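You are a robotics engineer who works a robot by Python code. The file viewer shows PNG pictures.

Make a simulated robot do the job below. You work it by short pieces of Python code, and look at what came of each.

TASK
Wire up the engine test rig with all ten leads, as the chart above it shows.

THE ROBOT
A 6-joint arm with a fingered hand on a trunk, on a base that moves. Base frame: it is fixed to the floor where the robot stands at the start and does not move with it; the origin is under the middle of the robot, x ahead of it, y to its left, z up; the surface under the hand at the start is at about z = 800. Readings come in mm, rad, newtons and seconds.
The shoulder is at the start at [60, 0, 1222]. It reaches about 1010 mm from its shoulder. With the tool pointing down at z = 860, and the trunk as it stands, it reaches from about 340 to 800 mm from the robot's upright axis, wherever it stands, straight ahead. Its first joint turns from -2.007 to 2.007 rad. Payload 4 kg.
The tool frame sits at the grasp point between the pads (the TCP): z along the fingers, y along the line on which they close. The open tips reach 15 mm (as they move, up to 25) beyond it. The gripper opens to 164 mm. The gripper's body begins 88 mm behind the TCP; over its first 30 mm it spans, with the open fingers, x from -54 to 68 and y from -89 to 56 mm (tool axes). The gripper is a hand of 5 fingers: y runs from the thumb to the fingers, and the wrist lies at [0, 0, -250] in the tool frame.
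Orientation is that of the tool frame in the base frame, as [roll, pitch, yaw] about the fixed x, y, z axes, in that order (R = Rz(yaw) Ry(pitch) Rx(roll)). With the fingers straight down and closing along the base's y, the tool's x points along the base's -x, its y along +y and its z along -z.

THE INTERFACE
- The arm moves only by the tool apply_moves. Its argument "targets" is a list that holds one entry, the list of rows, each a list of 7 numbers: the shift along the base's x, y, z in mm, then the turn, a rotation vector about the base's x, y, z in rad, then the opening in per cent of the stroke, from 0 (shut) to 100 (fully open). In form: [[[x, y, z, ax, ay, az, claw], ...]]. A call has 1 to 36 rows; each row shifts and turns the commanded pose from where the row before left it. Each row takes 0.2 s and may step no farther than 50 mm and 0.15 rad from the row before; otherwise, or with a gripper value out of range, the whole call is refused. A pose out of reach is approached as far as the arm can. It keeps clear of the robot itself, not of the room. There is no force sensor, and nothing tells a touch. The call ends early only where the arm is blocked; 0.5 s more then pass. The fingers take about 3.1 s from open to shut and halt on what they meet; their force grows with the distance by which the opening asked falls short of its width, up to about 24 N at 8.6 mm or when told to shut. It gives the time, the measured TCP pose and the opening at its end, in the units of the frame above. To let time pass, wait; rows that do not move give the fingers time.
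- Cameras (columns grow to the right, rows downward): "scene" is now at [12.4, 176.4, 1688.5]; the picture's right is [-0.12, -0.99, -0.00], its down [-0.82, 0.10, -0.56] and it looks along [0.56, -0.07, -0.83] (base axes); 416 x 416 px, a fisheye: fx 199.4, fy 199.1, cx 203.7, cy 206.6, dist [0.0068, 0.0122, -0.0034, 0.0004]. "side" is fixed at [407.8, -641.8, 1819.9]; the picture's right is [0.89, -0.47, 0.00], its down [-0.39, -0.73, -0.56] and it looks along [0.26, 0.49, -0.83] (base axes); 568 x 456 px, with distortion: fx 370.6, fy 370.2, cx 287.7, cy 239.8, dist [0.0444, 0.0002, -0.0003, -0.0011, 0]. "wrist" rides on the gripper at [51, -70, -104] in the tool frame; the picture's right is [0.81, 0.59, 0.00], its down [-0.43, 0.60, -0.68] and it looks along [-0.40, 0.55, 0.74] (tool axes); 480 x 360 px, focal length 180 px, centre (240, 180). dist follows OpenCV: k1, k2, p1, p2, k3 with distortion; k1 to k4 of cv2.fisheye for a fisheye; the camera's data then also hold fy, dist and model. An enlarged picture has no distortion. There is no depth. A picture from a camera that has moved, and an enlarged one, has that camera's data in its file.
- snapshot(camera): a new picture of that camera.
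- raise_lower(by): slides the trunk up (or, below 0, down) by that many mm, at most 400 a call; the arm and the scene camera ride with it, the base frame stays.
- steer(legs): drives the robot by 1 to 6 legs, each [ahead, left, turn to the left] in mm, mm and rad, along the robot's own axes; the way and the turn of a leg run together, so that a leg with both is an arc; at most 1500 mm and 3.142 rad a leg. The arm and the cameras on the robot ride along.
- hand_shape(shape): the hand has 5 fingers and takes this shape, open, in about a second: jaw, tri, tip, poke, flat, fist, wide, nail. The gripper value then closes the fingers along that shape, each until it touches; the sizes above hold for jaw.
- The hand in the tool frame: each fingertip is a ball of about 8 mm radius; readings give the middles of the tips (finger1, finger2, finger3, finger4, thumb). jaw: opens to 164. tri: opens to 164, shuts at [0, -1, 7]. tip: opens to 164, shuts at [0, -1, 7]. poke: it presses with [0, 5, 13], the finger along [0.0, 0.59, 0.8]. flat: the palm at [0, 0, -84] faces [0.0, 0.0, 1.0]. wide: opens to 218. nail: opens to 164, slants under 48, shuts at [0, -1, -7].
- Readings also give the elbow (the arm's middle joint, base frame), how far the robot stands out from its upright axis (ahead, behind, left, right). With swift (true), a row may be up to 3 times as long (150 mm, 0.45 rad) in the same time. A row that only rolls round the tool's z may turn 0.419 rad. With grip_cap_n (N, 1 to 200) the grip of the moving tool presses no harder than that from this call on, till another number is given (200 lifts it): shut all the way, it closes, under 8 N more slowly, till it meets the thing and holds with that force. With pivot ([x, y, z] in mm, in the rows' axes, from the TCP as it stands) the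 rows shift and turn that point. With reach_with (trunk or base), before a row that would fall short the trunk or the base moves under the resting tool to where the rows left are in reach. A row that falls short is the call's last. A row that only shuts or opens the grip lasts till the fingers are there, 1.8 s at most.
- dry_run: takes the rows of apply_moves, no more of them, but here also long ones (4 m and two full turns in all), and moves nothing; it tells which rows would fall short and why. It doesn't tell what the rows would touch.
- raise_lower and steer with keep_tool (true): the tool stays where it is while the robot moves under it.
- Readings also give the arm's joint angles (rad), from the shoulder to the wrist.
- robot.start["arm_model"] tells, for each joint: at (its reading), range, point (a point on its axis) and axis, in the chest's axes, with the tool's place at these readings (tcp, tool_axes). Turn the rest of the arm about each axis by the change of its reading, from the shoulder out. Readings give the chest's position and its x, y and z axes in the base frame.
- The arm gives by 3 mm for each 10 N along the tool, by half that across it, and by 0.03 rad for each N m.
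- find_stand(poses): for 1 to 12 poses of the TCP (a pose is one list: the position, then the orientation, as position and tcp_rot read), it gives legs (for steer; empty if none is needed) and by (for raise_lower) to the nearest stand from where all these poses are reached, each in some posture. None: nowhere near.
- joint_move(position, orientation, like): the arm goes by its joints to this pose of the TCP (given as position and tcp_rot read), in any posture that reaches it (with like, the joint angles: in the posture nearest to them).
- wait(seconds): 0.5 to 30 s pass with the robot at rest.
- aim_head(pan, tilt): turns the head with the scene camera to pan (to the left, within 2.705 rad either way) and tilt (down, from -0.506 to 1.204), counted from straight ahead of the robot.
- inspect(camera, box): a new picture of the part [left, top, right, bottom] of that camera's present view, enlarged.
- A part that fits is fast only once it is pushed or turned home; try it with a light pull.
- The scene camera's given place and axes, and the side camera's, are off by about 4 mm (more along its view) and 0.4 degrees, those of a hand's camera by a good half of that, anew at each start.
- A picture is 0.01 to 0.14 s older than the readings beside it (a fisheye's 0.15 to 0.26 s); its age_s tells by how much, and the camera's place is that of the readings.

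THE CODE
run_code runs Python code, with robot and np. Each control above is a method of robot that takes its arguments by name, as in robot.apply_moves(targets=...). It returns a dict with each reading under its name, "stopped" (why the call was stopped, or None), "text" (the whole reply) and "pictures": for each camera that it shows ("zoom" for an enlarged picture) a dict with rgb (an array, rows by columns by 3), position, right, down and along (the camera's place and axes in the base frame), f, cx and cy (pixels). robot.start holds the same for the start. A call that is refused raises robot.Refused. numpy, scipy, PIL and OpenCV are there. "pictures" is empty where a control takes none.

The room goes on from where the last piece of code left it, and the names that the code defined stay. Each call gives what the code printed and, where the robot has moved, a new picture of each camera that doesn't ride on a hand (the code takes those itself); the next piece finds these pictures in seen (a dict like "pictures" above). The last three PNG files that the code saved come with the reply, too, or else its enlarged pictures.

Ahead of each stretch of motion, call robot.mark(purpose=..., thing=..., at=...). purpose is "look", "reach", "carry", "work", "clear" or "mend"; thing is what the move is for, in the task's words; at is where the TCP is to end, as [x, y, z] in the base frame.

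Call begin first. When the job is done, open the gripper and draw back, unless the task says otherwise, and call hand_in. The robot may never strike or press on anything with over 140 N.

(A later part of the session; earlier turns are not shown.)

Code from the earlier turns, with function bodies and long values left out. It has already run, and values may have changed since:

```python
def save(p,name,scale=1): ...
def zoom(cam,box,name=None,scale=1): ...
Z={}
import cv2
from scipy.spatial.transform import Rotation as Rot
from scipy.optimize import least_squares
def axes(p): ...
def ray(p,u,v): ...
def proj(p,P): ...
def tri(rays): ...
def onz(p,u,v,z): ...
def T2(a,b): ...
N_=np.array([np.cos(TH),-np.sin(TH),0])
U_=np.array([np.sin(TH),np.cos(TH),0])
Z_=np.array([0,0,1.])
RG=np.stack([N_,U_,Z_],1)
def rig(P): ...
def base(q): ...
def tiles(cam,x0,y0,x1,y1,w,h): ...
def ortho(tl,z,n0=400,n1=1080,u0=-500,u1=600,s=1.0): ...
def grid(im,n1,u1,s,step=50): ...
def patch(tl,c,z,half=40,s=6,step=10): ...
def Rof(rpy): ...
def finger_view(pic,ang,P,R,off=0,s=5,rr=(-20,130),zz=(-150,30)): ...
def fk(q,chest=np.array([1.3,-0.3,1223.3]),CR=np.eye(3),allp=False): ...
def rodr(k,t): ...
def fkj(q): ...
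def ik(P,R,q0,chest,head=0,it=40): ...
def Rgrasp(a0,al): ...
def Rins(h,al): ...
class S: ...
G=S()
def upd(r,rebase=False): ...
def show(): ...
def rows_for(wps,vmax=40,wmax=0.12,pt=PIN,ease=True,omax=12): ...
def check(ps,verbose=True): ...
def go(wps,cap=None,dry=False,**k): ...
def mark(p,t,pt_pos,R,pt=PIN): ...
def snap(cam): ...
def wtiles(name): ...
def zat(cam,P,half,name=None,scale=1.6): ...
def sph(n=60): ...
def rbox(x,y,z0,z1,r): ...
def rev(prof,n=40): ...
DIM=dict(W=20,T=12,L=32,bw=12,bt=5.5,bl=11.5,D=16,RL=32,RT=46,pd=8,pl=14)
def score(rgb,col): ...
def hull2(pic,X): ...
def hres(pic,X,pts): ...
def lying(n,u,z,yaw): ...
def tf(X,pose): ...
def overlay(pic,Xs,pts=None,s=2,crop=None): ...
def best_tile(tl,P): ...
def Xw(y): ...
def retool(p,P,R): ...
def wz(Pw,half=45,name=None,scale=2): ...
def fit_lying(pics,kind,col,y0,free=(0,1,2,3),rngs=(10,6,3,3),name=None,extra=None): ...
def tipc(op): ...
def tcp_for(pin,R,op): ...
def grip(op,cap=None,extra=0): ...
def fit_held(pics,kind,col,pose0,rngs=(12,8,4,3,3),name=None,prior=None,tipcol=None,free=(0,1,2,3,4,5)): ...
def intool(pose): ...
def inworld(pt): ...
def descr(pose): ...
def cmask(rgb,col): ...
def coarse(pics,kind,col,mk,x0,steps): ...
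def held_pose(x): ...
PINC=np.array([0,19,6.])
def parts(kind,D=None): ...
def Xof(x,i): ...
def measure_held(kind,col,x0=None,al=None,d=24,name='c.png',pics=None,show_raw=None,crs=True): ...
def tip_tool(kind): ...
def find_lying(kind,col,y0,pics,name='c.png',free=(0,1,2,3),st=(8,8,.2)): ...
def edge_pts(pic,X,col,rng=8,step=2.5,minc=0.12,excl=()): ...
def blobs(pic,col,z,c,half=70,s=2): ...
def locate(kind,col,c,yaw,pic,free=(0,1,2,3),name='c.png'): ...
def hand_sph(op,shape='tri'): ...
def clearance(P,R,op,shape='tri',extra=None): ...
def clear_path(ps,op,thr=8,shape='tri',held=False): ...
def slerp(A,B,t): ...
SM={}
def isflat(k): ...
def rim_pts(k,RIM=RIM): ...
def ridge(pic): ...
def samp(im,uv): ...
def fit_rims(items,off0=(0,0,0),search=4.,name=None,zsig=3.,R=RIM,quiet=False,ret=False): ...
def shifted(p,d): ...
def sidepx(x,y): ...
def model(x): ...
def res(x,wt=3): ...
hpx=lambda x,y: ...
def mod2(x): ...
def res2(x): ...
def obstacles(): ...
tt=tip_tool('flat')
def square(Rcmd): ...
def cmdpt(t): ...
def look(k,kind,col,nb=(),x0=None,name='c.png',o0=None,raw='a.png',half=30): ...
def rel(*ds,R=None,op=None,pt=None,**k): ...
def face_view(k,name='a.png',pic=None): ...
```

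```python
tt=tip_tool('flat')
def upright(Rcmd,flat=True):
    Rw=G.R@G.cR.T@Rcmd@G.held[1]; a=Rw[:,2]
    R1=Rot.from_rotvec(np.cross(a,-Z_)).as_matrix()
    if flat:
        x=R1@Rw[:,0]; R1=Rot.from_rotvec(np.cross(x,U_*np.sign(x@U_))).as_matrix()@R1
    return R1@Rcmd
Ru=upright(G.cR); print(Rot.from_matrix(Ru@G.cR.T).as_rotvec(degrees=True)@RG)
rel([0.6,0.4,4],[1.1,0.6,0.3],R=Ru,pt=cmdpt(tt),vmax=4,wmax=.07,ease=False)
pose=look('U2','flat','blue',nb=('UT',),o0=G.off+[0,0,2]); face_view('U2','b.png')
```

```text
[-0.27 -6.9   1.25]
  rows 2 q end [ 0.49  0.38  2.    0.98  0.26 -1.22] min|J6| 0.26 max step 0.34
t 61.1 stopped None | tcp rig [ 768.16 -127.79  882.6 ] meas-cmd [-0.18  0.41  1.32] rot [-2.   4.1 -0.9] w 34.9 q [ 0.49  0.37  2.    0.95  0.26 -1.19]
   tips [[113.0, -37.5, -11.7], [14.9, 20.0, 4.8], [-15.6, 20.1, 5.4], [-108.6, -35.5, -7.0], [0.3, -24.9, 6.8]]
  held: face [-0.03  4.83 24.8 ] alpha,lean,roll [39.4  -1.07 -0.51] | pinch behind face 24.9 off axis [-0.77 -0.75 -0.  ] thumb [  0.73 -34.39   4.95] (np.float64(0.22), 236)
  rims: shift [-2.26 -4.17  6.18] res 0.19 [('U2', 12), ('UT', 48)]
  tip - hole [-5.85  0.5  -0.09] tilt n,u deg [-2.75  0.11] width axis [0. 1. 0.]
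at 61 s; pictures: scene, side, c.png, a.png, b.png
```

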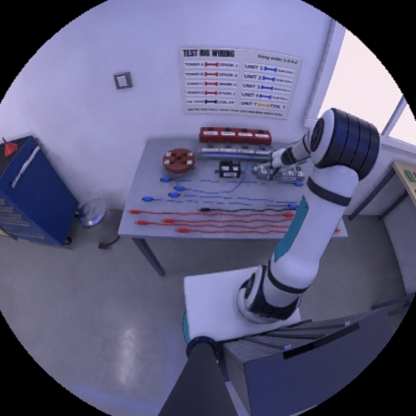

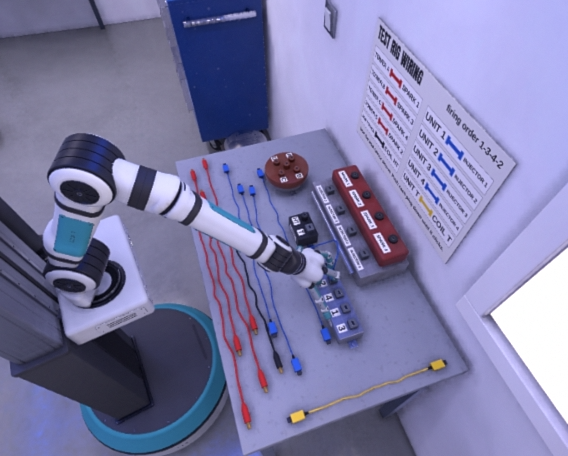

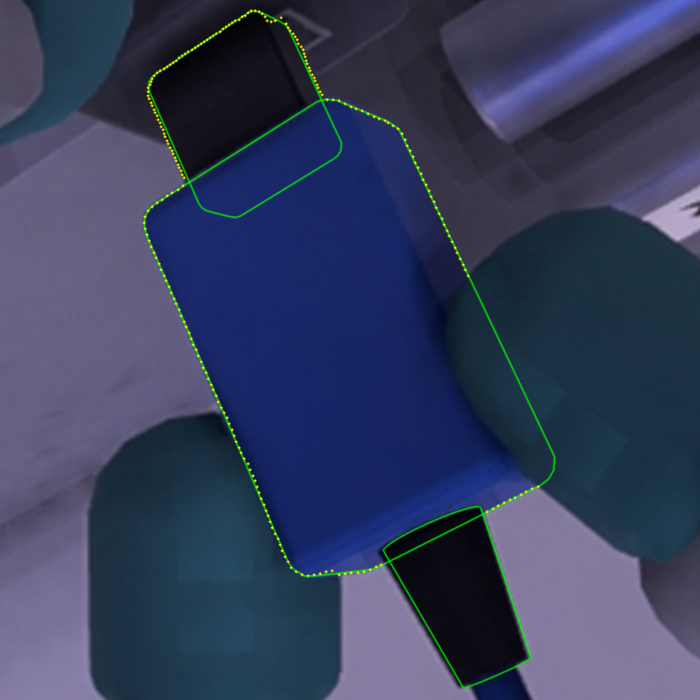

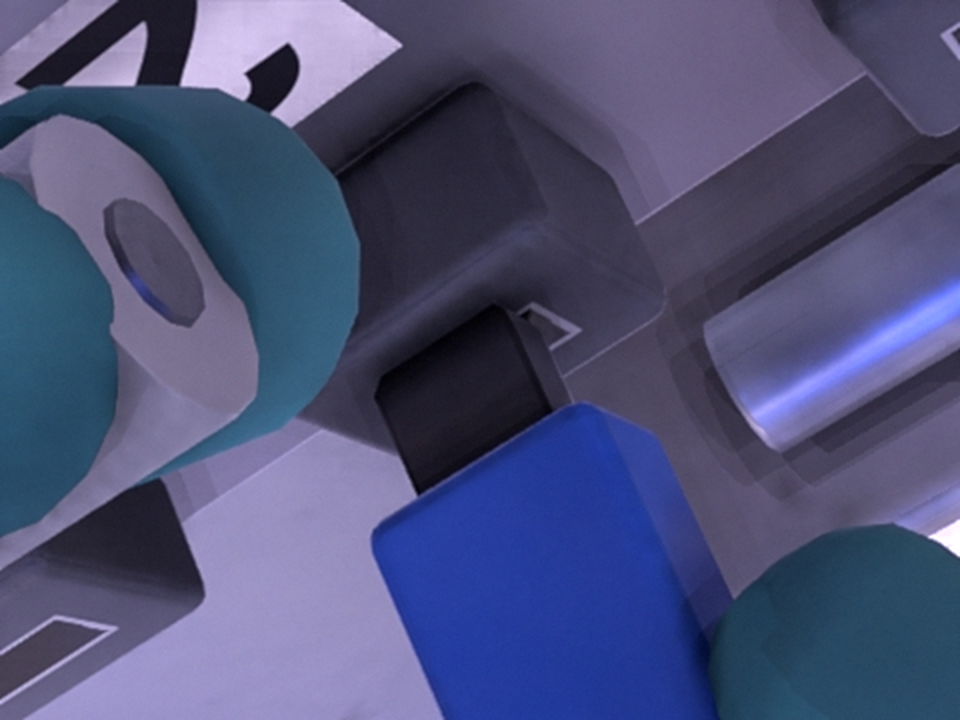

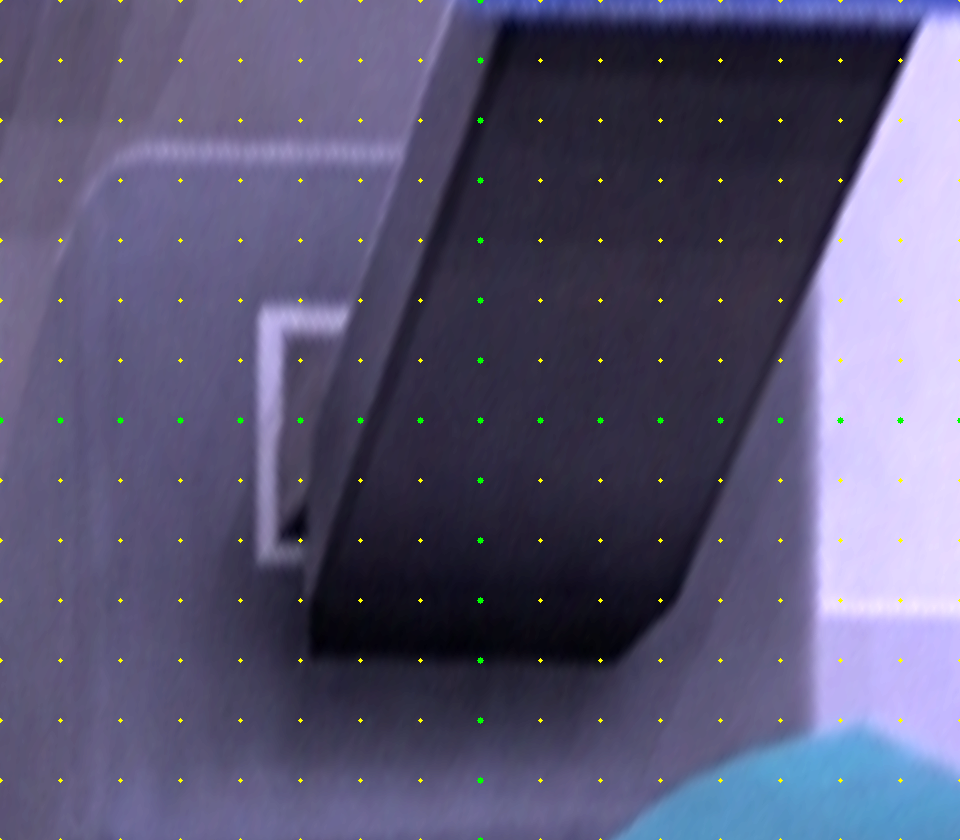

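```python
def look(k,kind,col,nb=(),x0=None,name='c.png',o0=None,raw='a.png',half=30):
    pose=measure_held(kind,col,x0=G.hx if x0 is None else x0,name=name)
    o0=G.off if o0 is None else o0
    its=[(wz(base(SM[j]+o0),half),j) for j in (k,)+tuple(nb)]; G.its=its
    if raw: save(np.clip(its[0][0]['rgb']*1.5,0,255).astype(np.uint8),raw,2)
    G.off=fit_rims(its,off0=o0,search=2.5,zsig=1.0 if not nb else 5); o=G.off
    if nb:
        o1,ob=fit_rims(its[:1],off0=G.off,search=1.2,zsig=.02,ret=True,quiet=True)
        if len(ob[0][2])>=8 and np.linalg.norm(o1-G.off)<1.5: o=o1
    a=pose[1][:,2]; G.tipw=rig(pose[0]+a*(DIM['bl'] if kind=='flat' else DIM['pl'])); G.hole=SM[k]+o; G.axw=rig(a)
    print('  own rim',o-G.off,'tip - hole',G.tipw-G.hole,'tilt n,u deg',np.degrees(np.arcsin(G.axw[:2])),'width axis',rig(pose[1][:,0])); return pose
rel([1,0,1.8],[4,-.3,0],vmax=4.1,ease=False)
pose=look('U2','flat','blue',nb=('UT',)); face_view('U2','b.png')
```

```text
rows 2 q end [ 0.49  0.39  1.99  0.95  0.26 -1.18] min|J6| 0.26 max step 0.01
t 61.9 stopped None | tcp rig [ 773.12 -127.83  883.1 ] meas-cmd [-0.22  0.68  0.02] rot [-2.   4.1  0.1] w 34.6 q [ 0.49  0.38  1.99  0.91  0.26 -1.15]
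   tips [[113.0, -37.5, -11.7], [14.8, 18.8, 5.9], [-15.7, 19.7, 5.9], [-108.6, -35.5, -7.0], [0.3, -24.9, 6.8]]
  held: face [ 0.07  2.16 23.43] alpha,lean,roll [45.4  -1.14 -1.08] | pinch behind face 24.5 off axis [-1.  -0.5  0. ] thumb [  0.97 -30.83   7.59] (np.float64(0.25), 238)
  rims: shift [-1.78 -4.07  7.26] res 0.19 [('U2', 11), ('UT', 48)]
  own rim [-0.55 -0.04  0.  ] tip - hole [-4.87  0.3   0.25] tilt n,u deg [-8.75  0.1 ] width axis [-0.01  1.    0.  ]
at 62 s; pictures: scene, side, c.png, a.png, b.png
```

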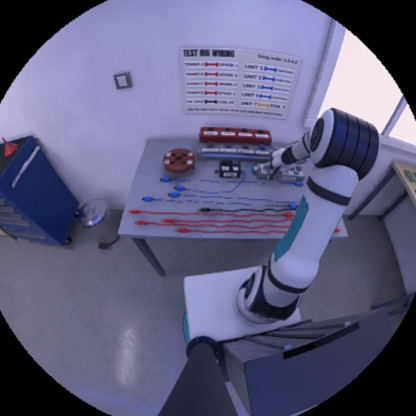

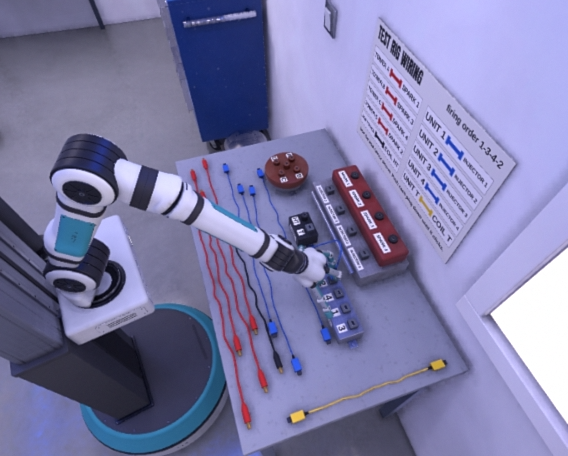

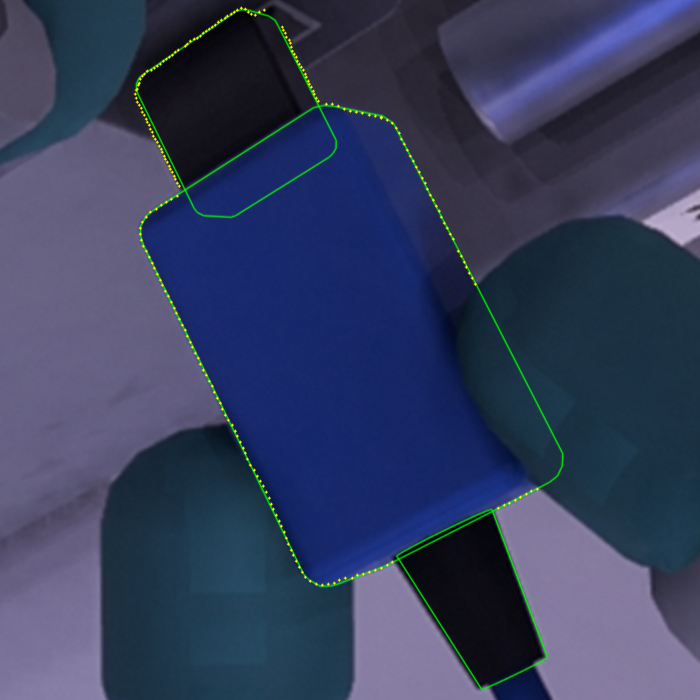

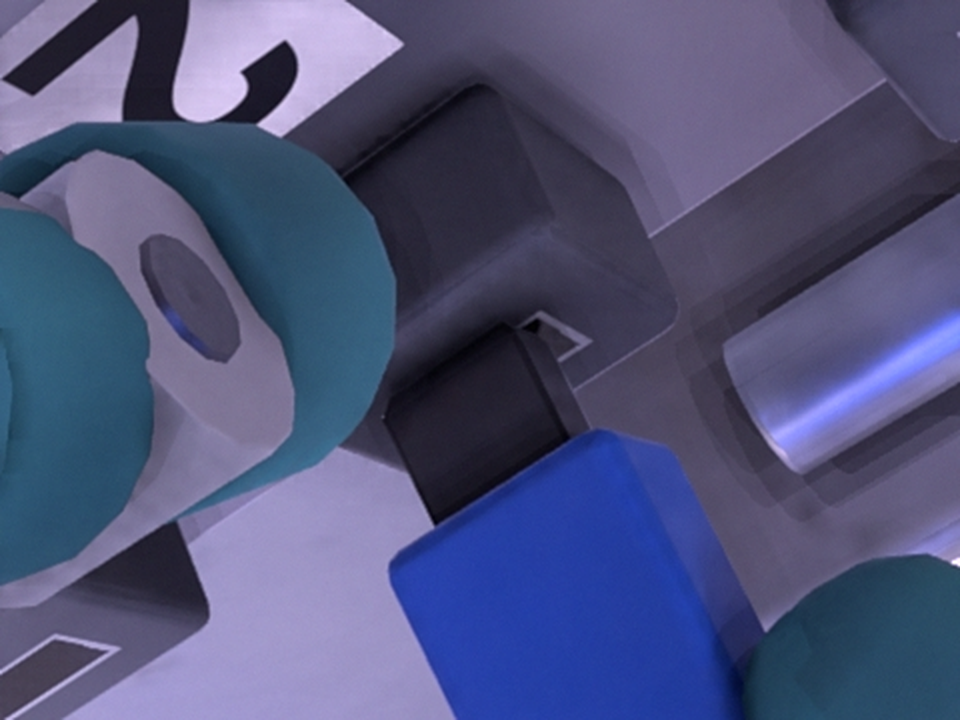

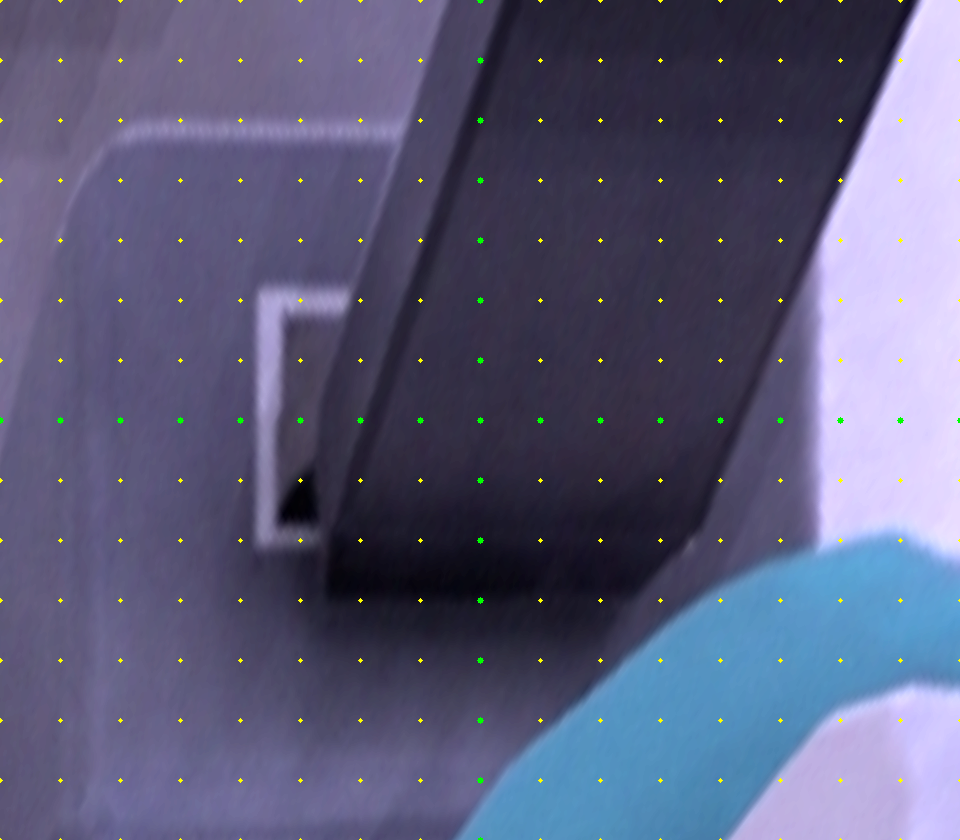

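```python
rel([0,0,4],[4.6,-.3,0],vmax=4.1,ease=False)
pose=look('U2','flat','blue',nb=('UT',)); face_view('U2','b.png')
```

```text
rows 3 q end [ 0.49  0.39  1.97  0.91  0.27 -1.14] min|J6| 0.26 max step 0.02
t 62.9 stopped None | tcp rig [ 776.36 -129.75  886.8 ] meas-cmd [-1.58 -0.95 -0.28] rot [-1.   4.  -0.9] w 34.7 q [ 0.49  0.38  1.97  0.87  0.27 -1.1 ]
   tips [[113.0, -37.5, -11.7], [16.0, 21.7, 7.3], [-14.4, 21.1, 6.9], [-108.6, -35.5, -7.0], [0.3, -24.9, 6.8]]
  held: face [ 0.54  4.05 24.39] alpha,lean,roll [44.13 -1.17 -0.78] | pinch behind face 24.5 off axis [-0.25  0.41  0.  ] thumb [  0.36 -33.03   7.53] (np.float64(0.23), 243)
  rims: shift [-1.1  -3.59  6.87] res 0.68 [('U2', 36), ('UT', 48)]
  own rim [-0.48 -0.05 -0.  ] tip - hole [ 1.31 -0.02  4.96] tilt n,u deg [-7.48  0.12] width axis [-0.  1.  0.]
at 63 s; pictures: scene, side, c.png, a.png, b.png
```

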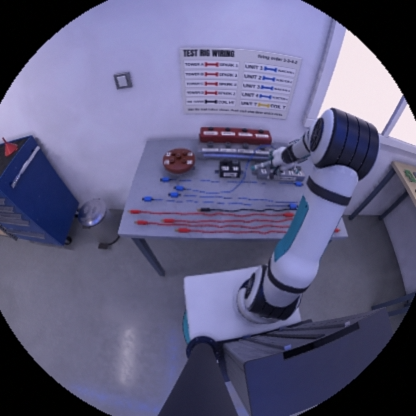

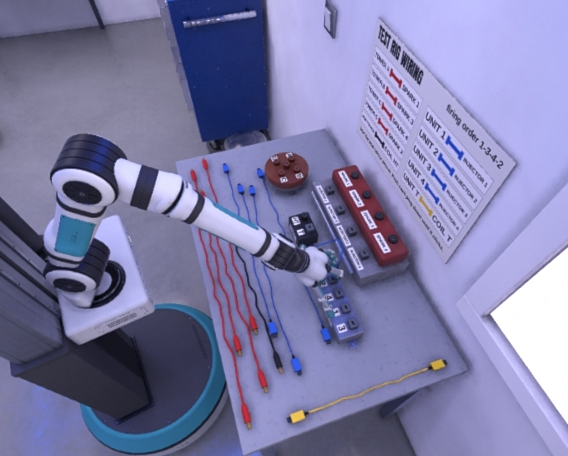

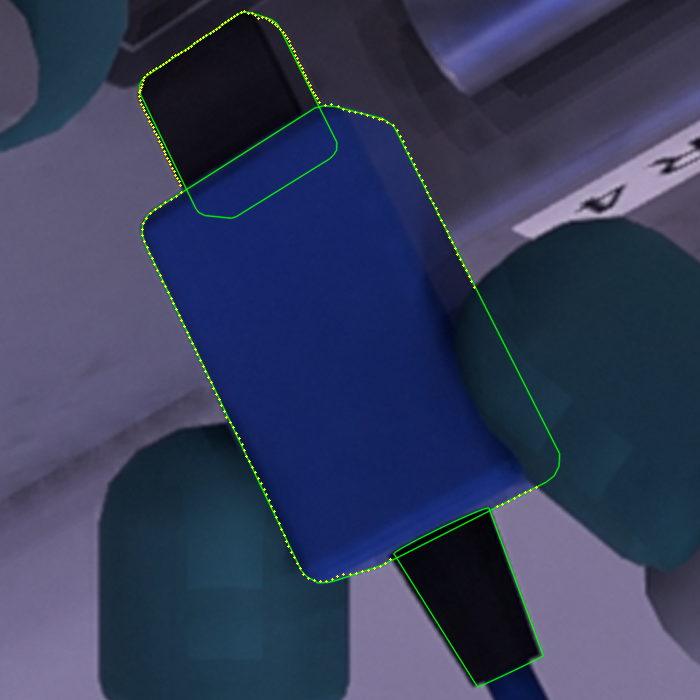

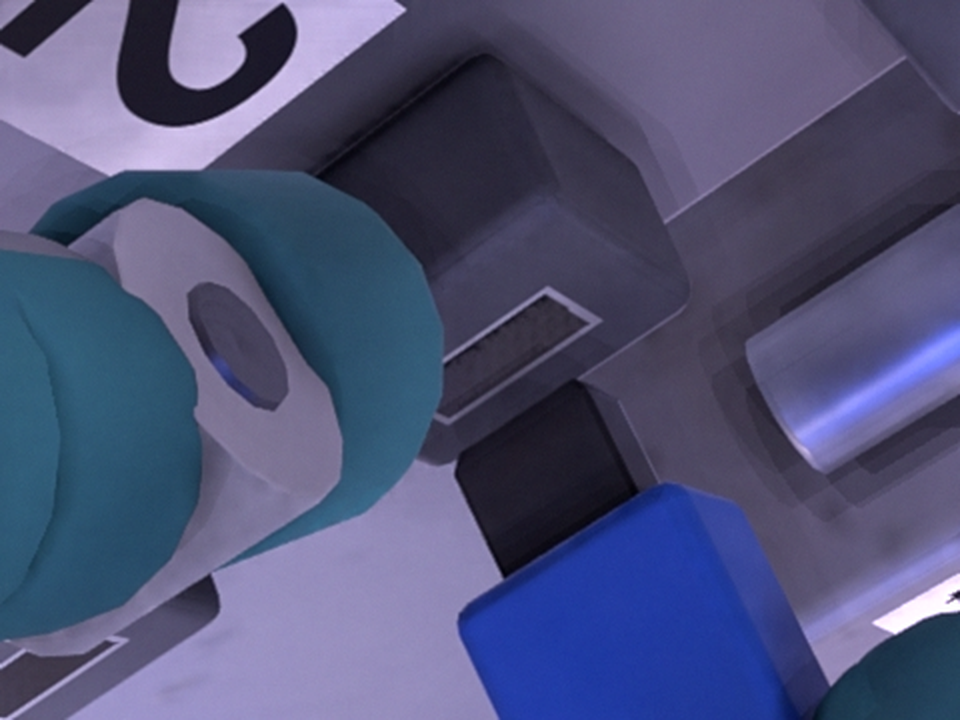

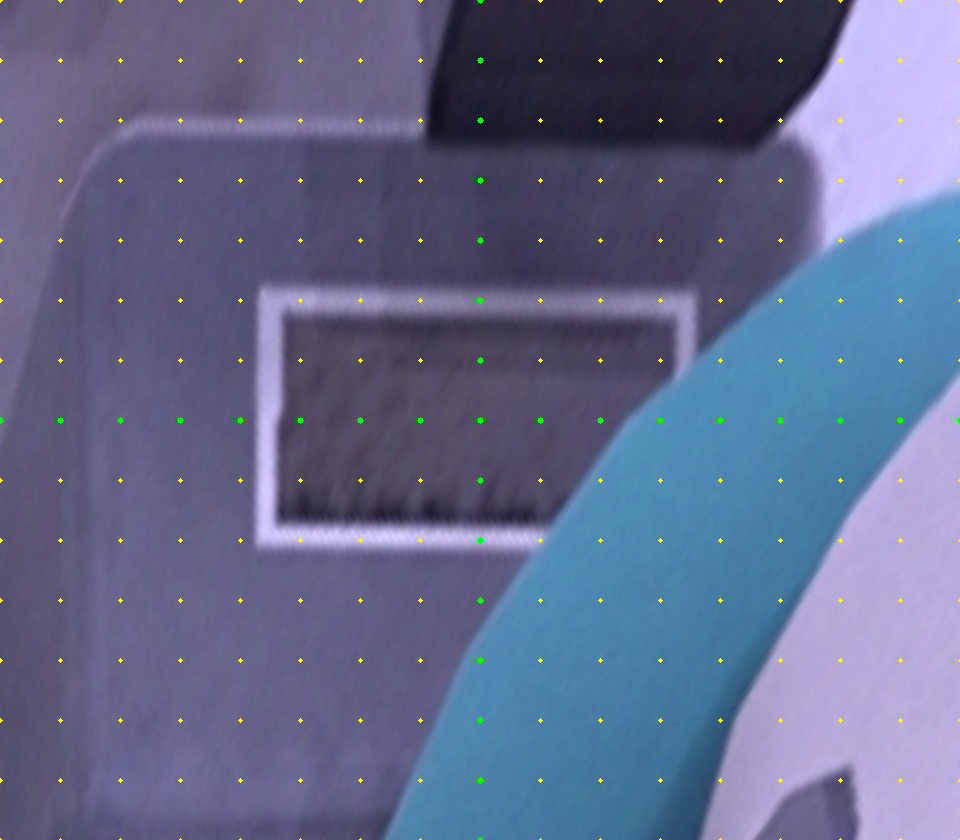

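```python
rel([-1.0,0,-3.5],[-0.3,0,-3],[-2.5,0,-2],[-1.8,0,-2.5],vmax=3.8,ease=False)
pose=look('U2','flat','blue',nb=('UT',),x0=G.hx+[0,2,1.5,-5,0,0]); face_view('U2','b.png')
```

```text
rows 4 q end [ 0.49  0.4   1.99  1.    0.25 -1.24] min|J6| 0.25 max step 0.06
t 64.2 stopped None | tcp rig [ 772.9  -128.37  877.2 ] meas-cmd [0.57 0.44 1.12] rot [-3.   3.1 -1. ] w 35.9 q [ 0.49  0.39  2.    0.97  0.25 -1.21]
   tips [[113.0, -37.5, -11.7], [14.7, 22.1, 7.3], [-14.9, 21.9, 6.0], [-108.6, -35.5, -7.0], [0.3, -24.9, 6.8]]
  held: face [ 0.31  6.59 24.71] alpha,lean,roll [40.96 -1.02 -0.41] | pinch behind face 23.7 off axis [-0.83 -0.21 -0.  ] thumb [  0.37 -35.52   7.12] (np.float64(0.26), 179)
  rims: shift [-1.54 -4.14  6.14] res 0.38 [('U2', 27), ('UT', 47)]
  own rim [-0.56 -0.06 -0.  ] tip - hole [-0.91  0.21 -4.09] tilt n,u deg [-4.25  0.12] width axis [0. 1. 0.]
at 64 s; pictures: scene, side, c.png, a.png, b.png
```

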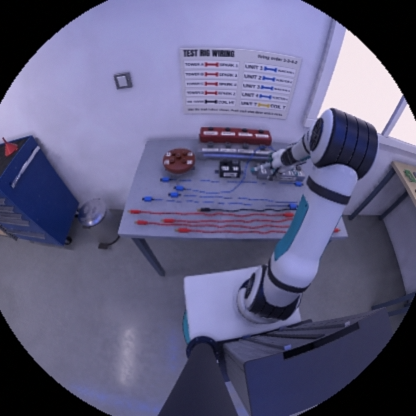

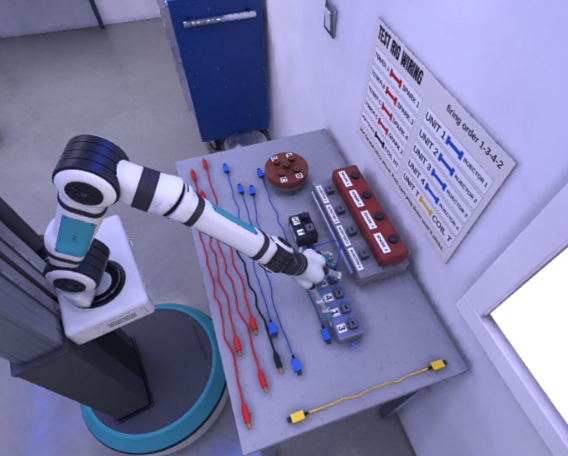

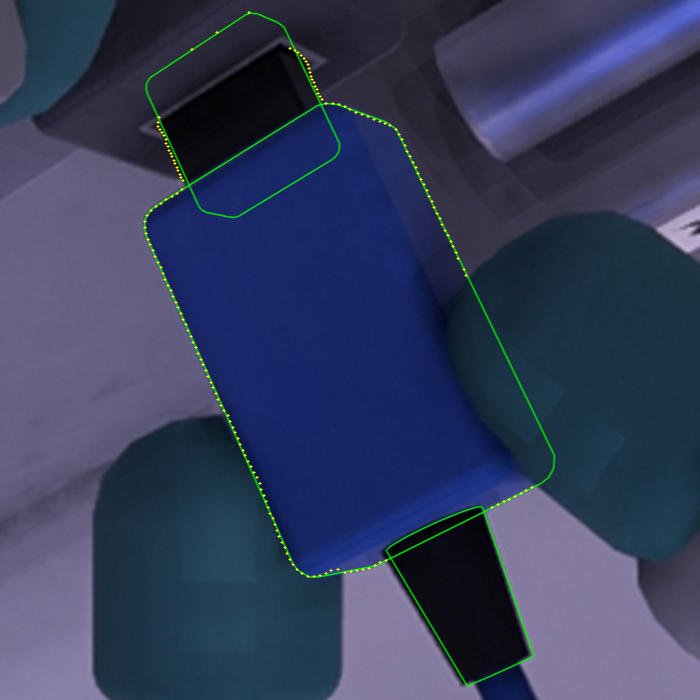

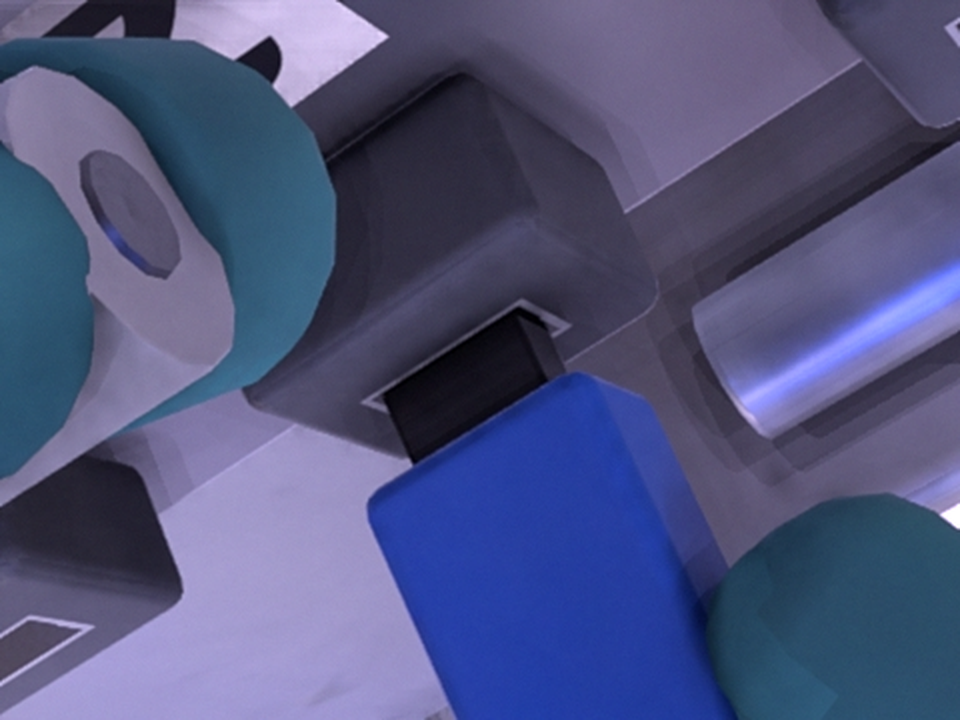

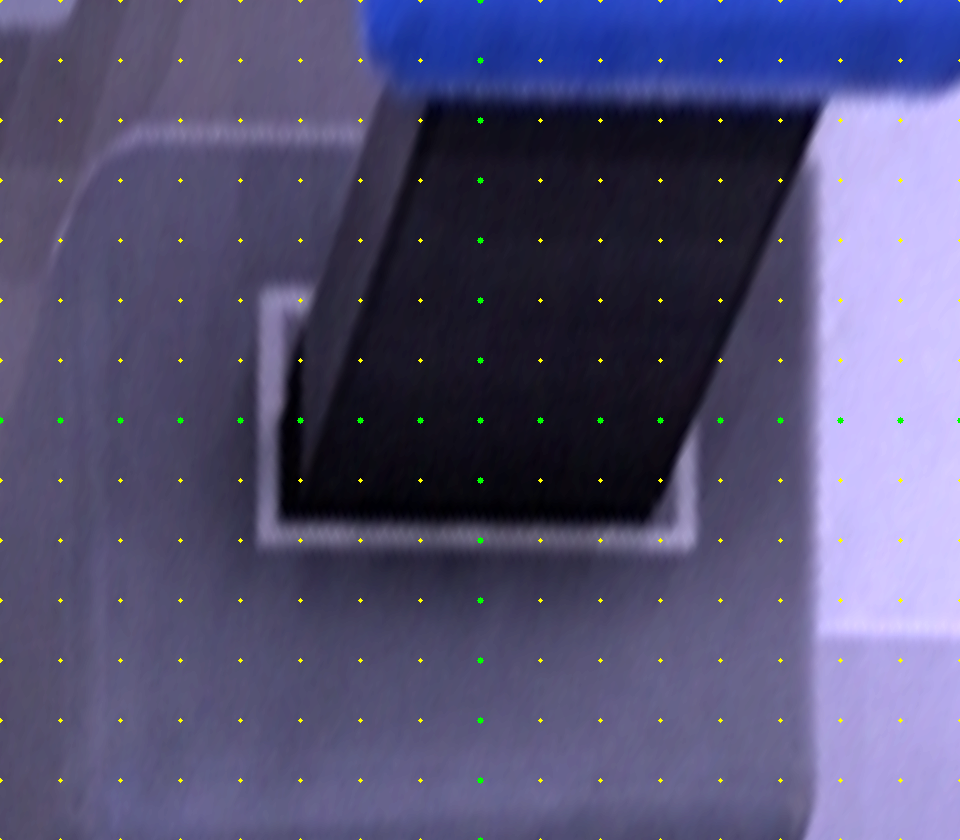

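```python
pm=(G.tips[1]+G.tips[2])/2; pm[0]=0
Rn=Rot.from_rotvec(U_*np.radians(14)).as_matrix()@G.cR; print(rig(Rn[:,2]))
rel([-2,0,-2.5],[-1,0,-3],[-.5,0,-3.5],R=Rn,pt=pm,vmax=3.6,wmax=.09,ease=False)
pose=look('U2','flat','blue',nb=('UT',),x0=np.r_[0,12,27,23,-1,0])
```

```text
[ 0.39  0.01 -0.92]
  rows 3 q end [ 0.46  0.45  1.82  0.27  0.5  -0.5 ] min|J6| 0.32 max step 0.35
t 65.4 stopped None | tcp rig [ 768.21 -126.87  876.3 ] meas-cmd [0.64 1.93 3.76] rot [-0.6 -5.3 -1.1] w 35.8 q [ 0.46  0.44  1.83  0.27  0.5  -0.5 ]
   tips [[113.0, -37.5, -11.7], [15.1, 20.2, 5.8], [-14.5, 20.7, 5.9], [-108.6, -35.5, -7.0], [0.3, -24.9, 6.8]]
  held: face [ 0.51 15.1  24.53] alpha,lean,roll [18.72 -2.2  -0.93] | pinch behind face 19.4 off axis [-0.94 -0.94 -0.  ] thumb [  0.35 -43.57  -3.94] (np.float64(0.3), 175)
  rims: shift [-47.49  -3.96   4.1 ] res 0.07 [('U2', 6), ('UT', 13)]
  own rim [0. 0. 0.] tip - hole [44.84 -0.26 -6.31] tilt n,u deg [ 4.43 -1.25] width axis [ 0.    1.   -0.02]
at 65 s; pictures: scene, side, c.png, a.png
```

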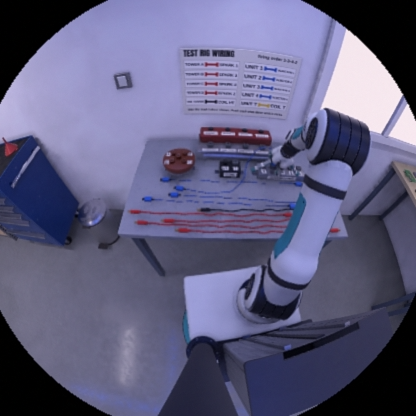

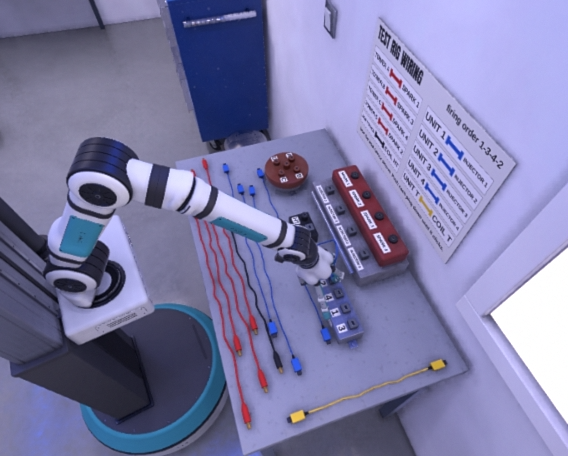

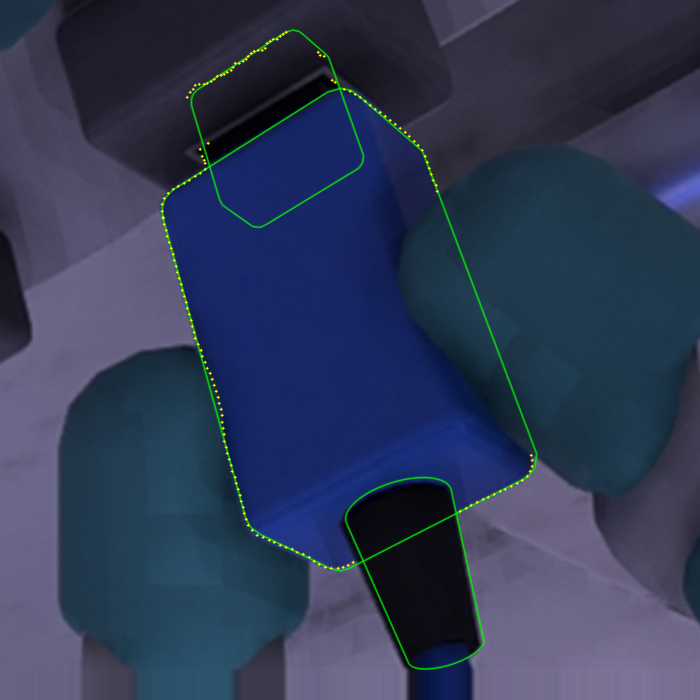

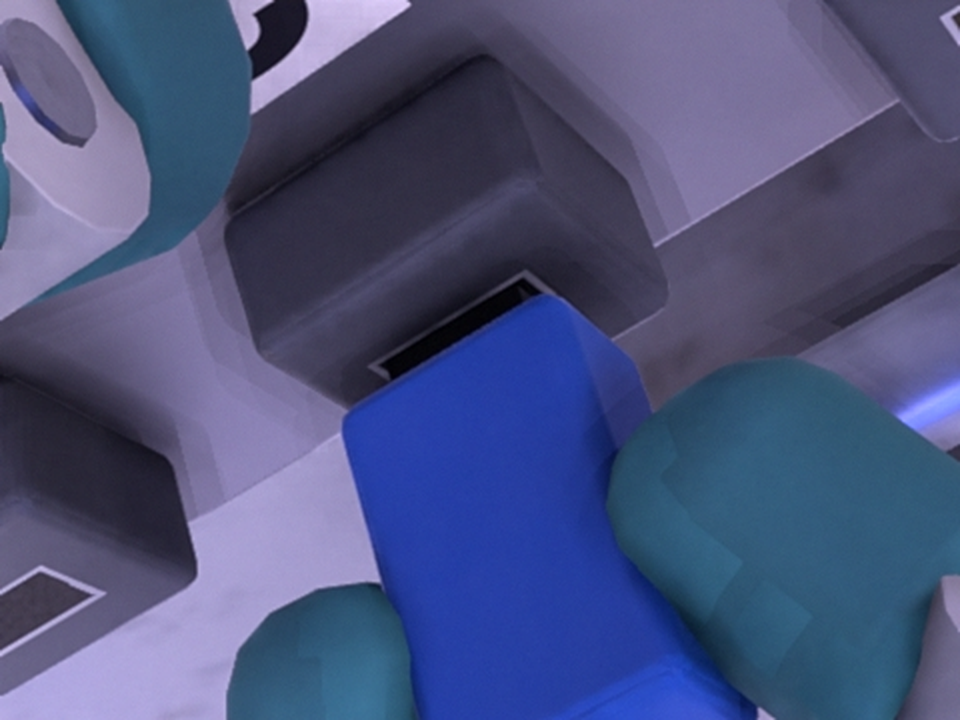

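```python
G.off=np.array([-2.1,-4.2,6.6]); G.hole=SM['U2']+G.off
Rv=Rins(-N_,4); PEN=np.array([0,-1,7.])
pen=base(G.hole+[0,0,4.6+22.5])
mark('work','blue lead into UNIT 2',pen,Rv,PEN)
p=G.cP+G.cR@PEN
wp=[(p+base([0,0,2.5]),G.cR,48),(pen*.6+p*.4+[0,0,2],slerp(G.cR,Rv,.6),54),(pen,Rv,50)]
ps=go(wp,pt=PEN,dry=True,vmax=10,omax=13); clear_path(ps,50)
go(wp,pt=PEN,vmax=10,omax=13)
pic=wz(base(G.hole+[0,0,15]),42,'a.png'); Z['g6']=zat('side',base(SM['U2']+[0,0,40]),60,'b.png')
```

```text
rows 6 q end [ 0.41  0.66  1.39  0.02  1.02 -0.26] min|J6| 0.5 max step 0.16
  near: {'th-unit': (4.4, 0)}
  rows 6 q end [ 0.41  0.66  1.39  0.02  1.02 -0.26] min|J6| 0.5 max step 0.16
t 67.3 stopped None | tcp rig [ 791.08 -128.77  887.7 ] meas-cmd [-1.93 -0.12 -0.35] rot [-0.  -1.8 -1.1] w 50.3 q [ 0.41  0.64  1.41  0.02  1.02 -0.26]
   tips [[113.0, -37.5, -11.7], [17.7, 28.1, 6.7], [-19.2, 26.9, 6.2], [-108.6, -35.5, -7.0], [-0.5, -32.8, 6.9]]
at 68 s; pictures: scene, side, a.png, b.png
```

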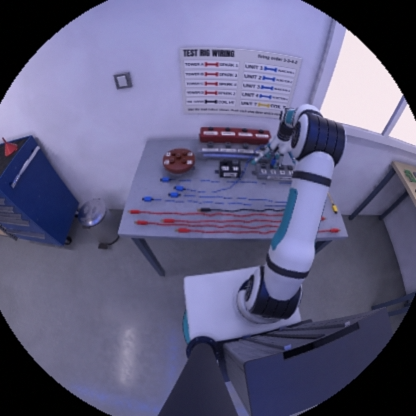

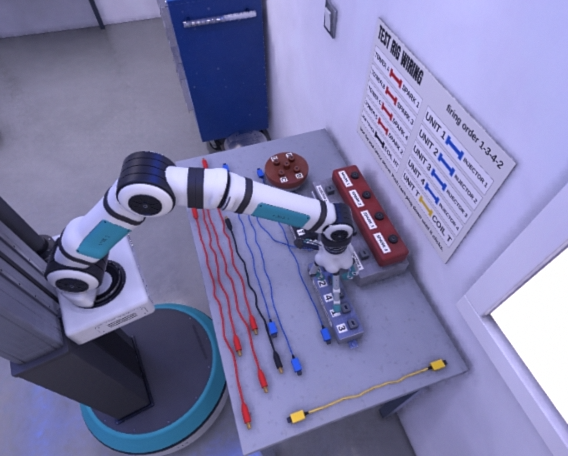

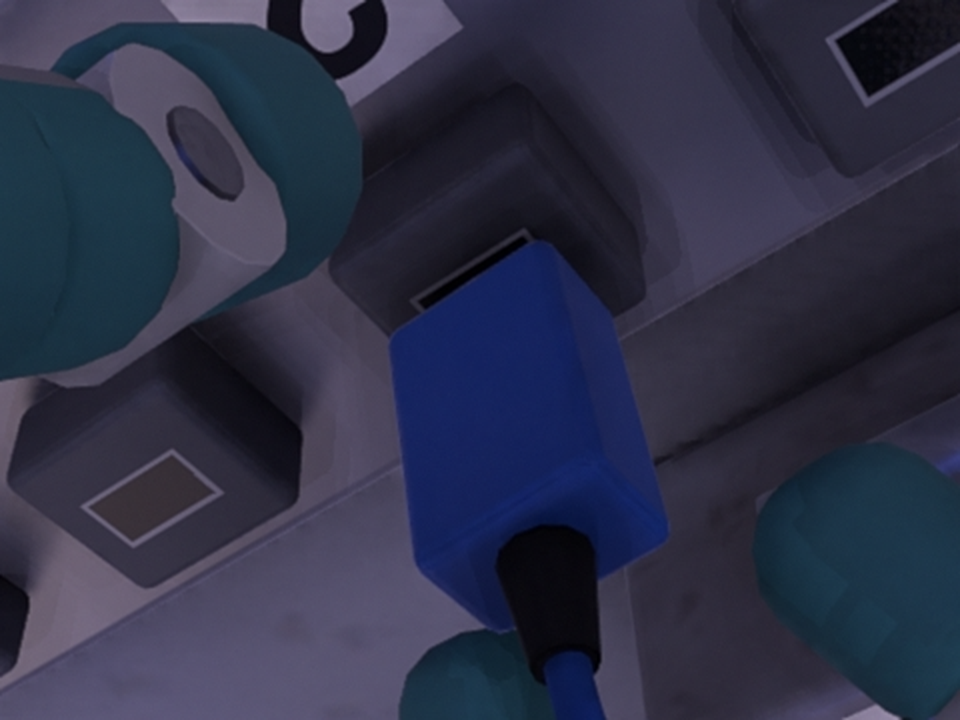

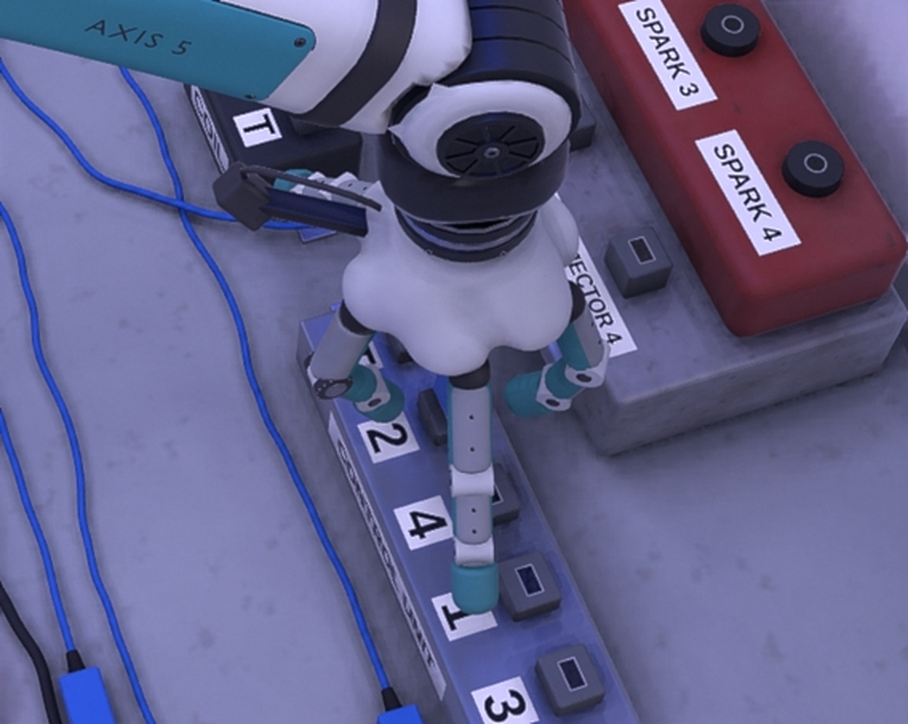

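```python
def seat(k,kind,col,gap0=3,name='c.png',raw='a.png',nb=()):
    """pose of a plug that stands in its socket: gap under its face and tilt"""
    h=SM[k]+G.off; pic=wz(base(h+[0,0,14]),40); G.spic=pic
    if raw: save(np.clip(pic['rgb']*1.4,0,255).astype(np.uint8),raw,2)
    if nb:
        o=fit_rims([(wz(base(SM[j]+G.off),30),j) for j in nb],off0=G.off,search=2.5,zsig=1 if len(nb)<2 else 4)
        if np.linalg.norm(o-G.off)<6: h=SM[k]+o
    Rw=np.stack([U_,N_,-Z_],1)
    mk=lambda w:(base(h+[0,w[1],w[0]]),Rot.from_rotvec(U_*np.radians(w[2])).as_matrix()@Rot.from_rotvec(N_*np.radians(w[3])).as_matrix()@Rw)
    w=coarse([pic],kind,col,mk,[gap0,0,0,0],[2,1,2,2]); PT=parts(kind)
    for rg in (7,4,3):
        M={j:tf(v,mk(w)) for j,v in PT.items()}; e=edge_pts(pic,M['body'],col,rng=rg,excl=[M['boot']] if 'boot' in M else [])
        s=least_squares(lambda w:np.r_[hres(pic,tf(PT['body'],mk(w)),e),w[1],w[2]*.3,w[3]*.3],w,loss='cauchy',f_scale=.6); w=s.x
    save(overlay(pic,[tf(v,mk(w)) for j,v in PT.items() if j!='tip'],e,2.5,700),name)
    print('  seat: gap %.1f u %.1f tilts %.1f %.1f'%tuple(w),np.median(abs(s.fun)).round(2),len(e)); return w
seat('U2','flat','blue',4.6,nb=('UT','U4'),name='b.png',raw=None)
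grip(4)
seat('U2','flat','blue',4.6,nb=('UT','U4'))
```

```text
rims: shift [-0.8  -4.54  7.89] res 0.3 [('UT', 15), ('U4', 48)]
  seat: gap 7.7 u 1.5 tilts 0.7 -3.4 0.65 190
t 70.5 stopped None | tcp rig [ 791.61 -128.89  887.4 ] meas-cmd [-1.4  -0.24 -0.65] rot [-0.  -1.8 -1.1] w 13.8 q [ 0.41  0.64  1.41  0.02  1.02 -0.26]
   tips [[94.1, -29.7, 3.2], [6.9, 11.5, 5.9], [-6.8, 12.4, 6.9], [-97.2, -31.5, 1.1], [-0.2, -11.4, 4.8]]
  rims: shift [ 0.97 -4.39  6.08] res 0.32 [('UT', 38), ('U4', 12)]
  seat: gap 4.5 u -0.9 tilts -1.1 0.5 0.22 105
at 70 s; pictures: scene, side, b.png, a.png, c.png
```

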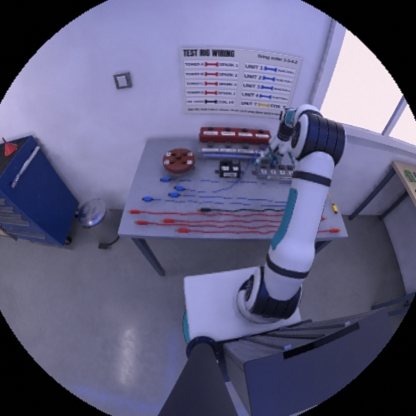

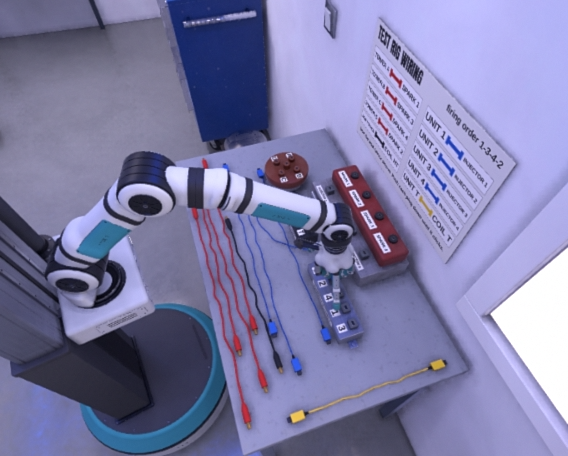

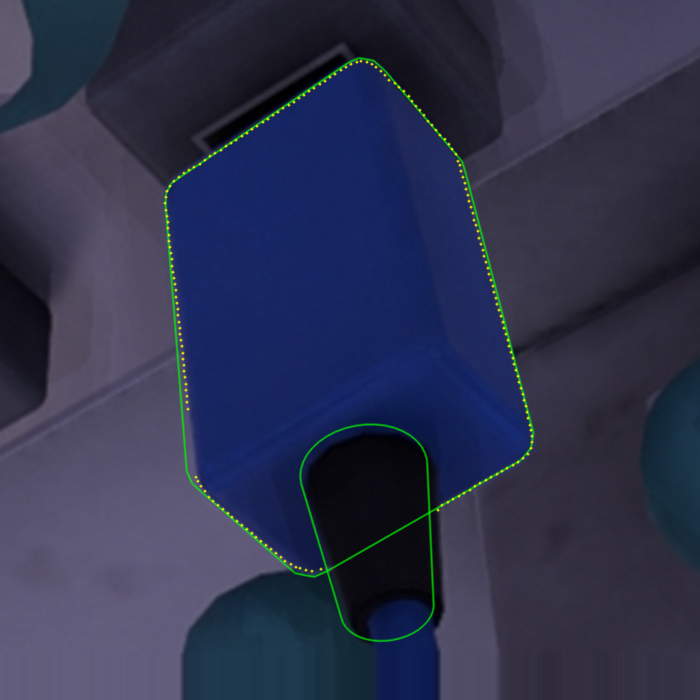

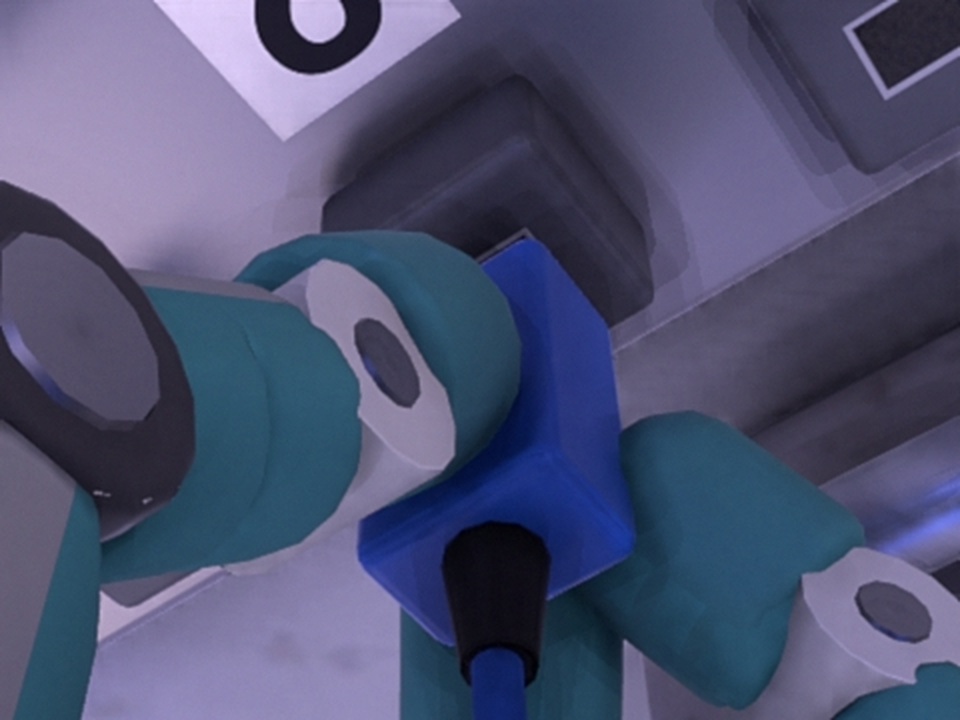

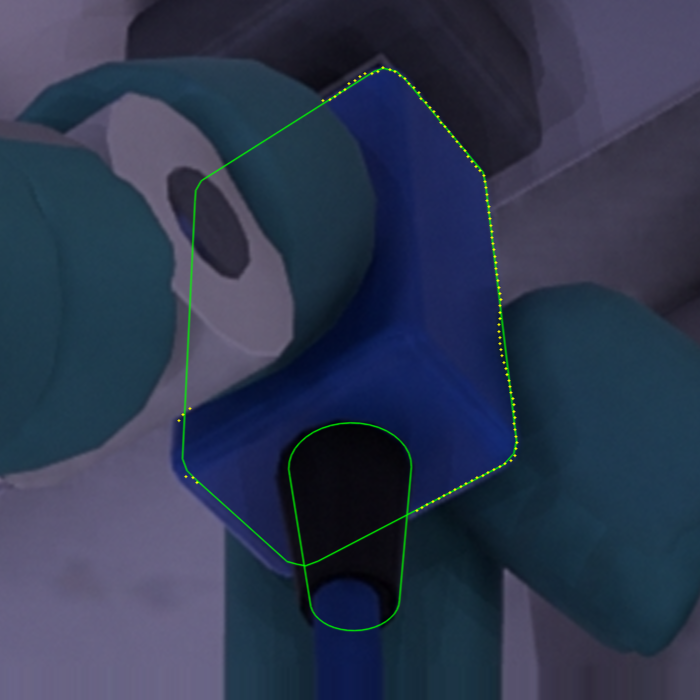

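```python
rel([0,0,-4],[0,0,-4],[0,0,-3],vmax=4.1,ease=False,pt=PEN)
w=seat('U2','flat','blue',1)
Z['g7']=zat('scene',base(SM['U2']+[0,0,10]),30,'b.png',2.2)
```

```text
rows 3 q end [ 0.41  0.67  1.41  0.02  1.   -0.26] min|J6| 1.0 max step 0.01
t 71.6 stopped None | tcp rig [ 792.62 -128.23  882.8 ] meas-cmd [-0.39  0.42  5.75] rot [-2.  -3.8 -1.1] w 14.4 q [ 0.41  0.66  1.41  0.02  1.01 -0.26]
   tips [[88.6, -28.8, 5.1], [6.9, 11.5, 5.9], [-6.8, 12.4, 6.9], [-92.6, -29.4, 4.1], [-0.1, -10.6, 5.5]]
  seat: gap -1.8 u 0.3 tilts -1.6 -0.8 0.42 134
at 72 s; pictures: scene, side, a.png, c.png, b.png
```

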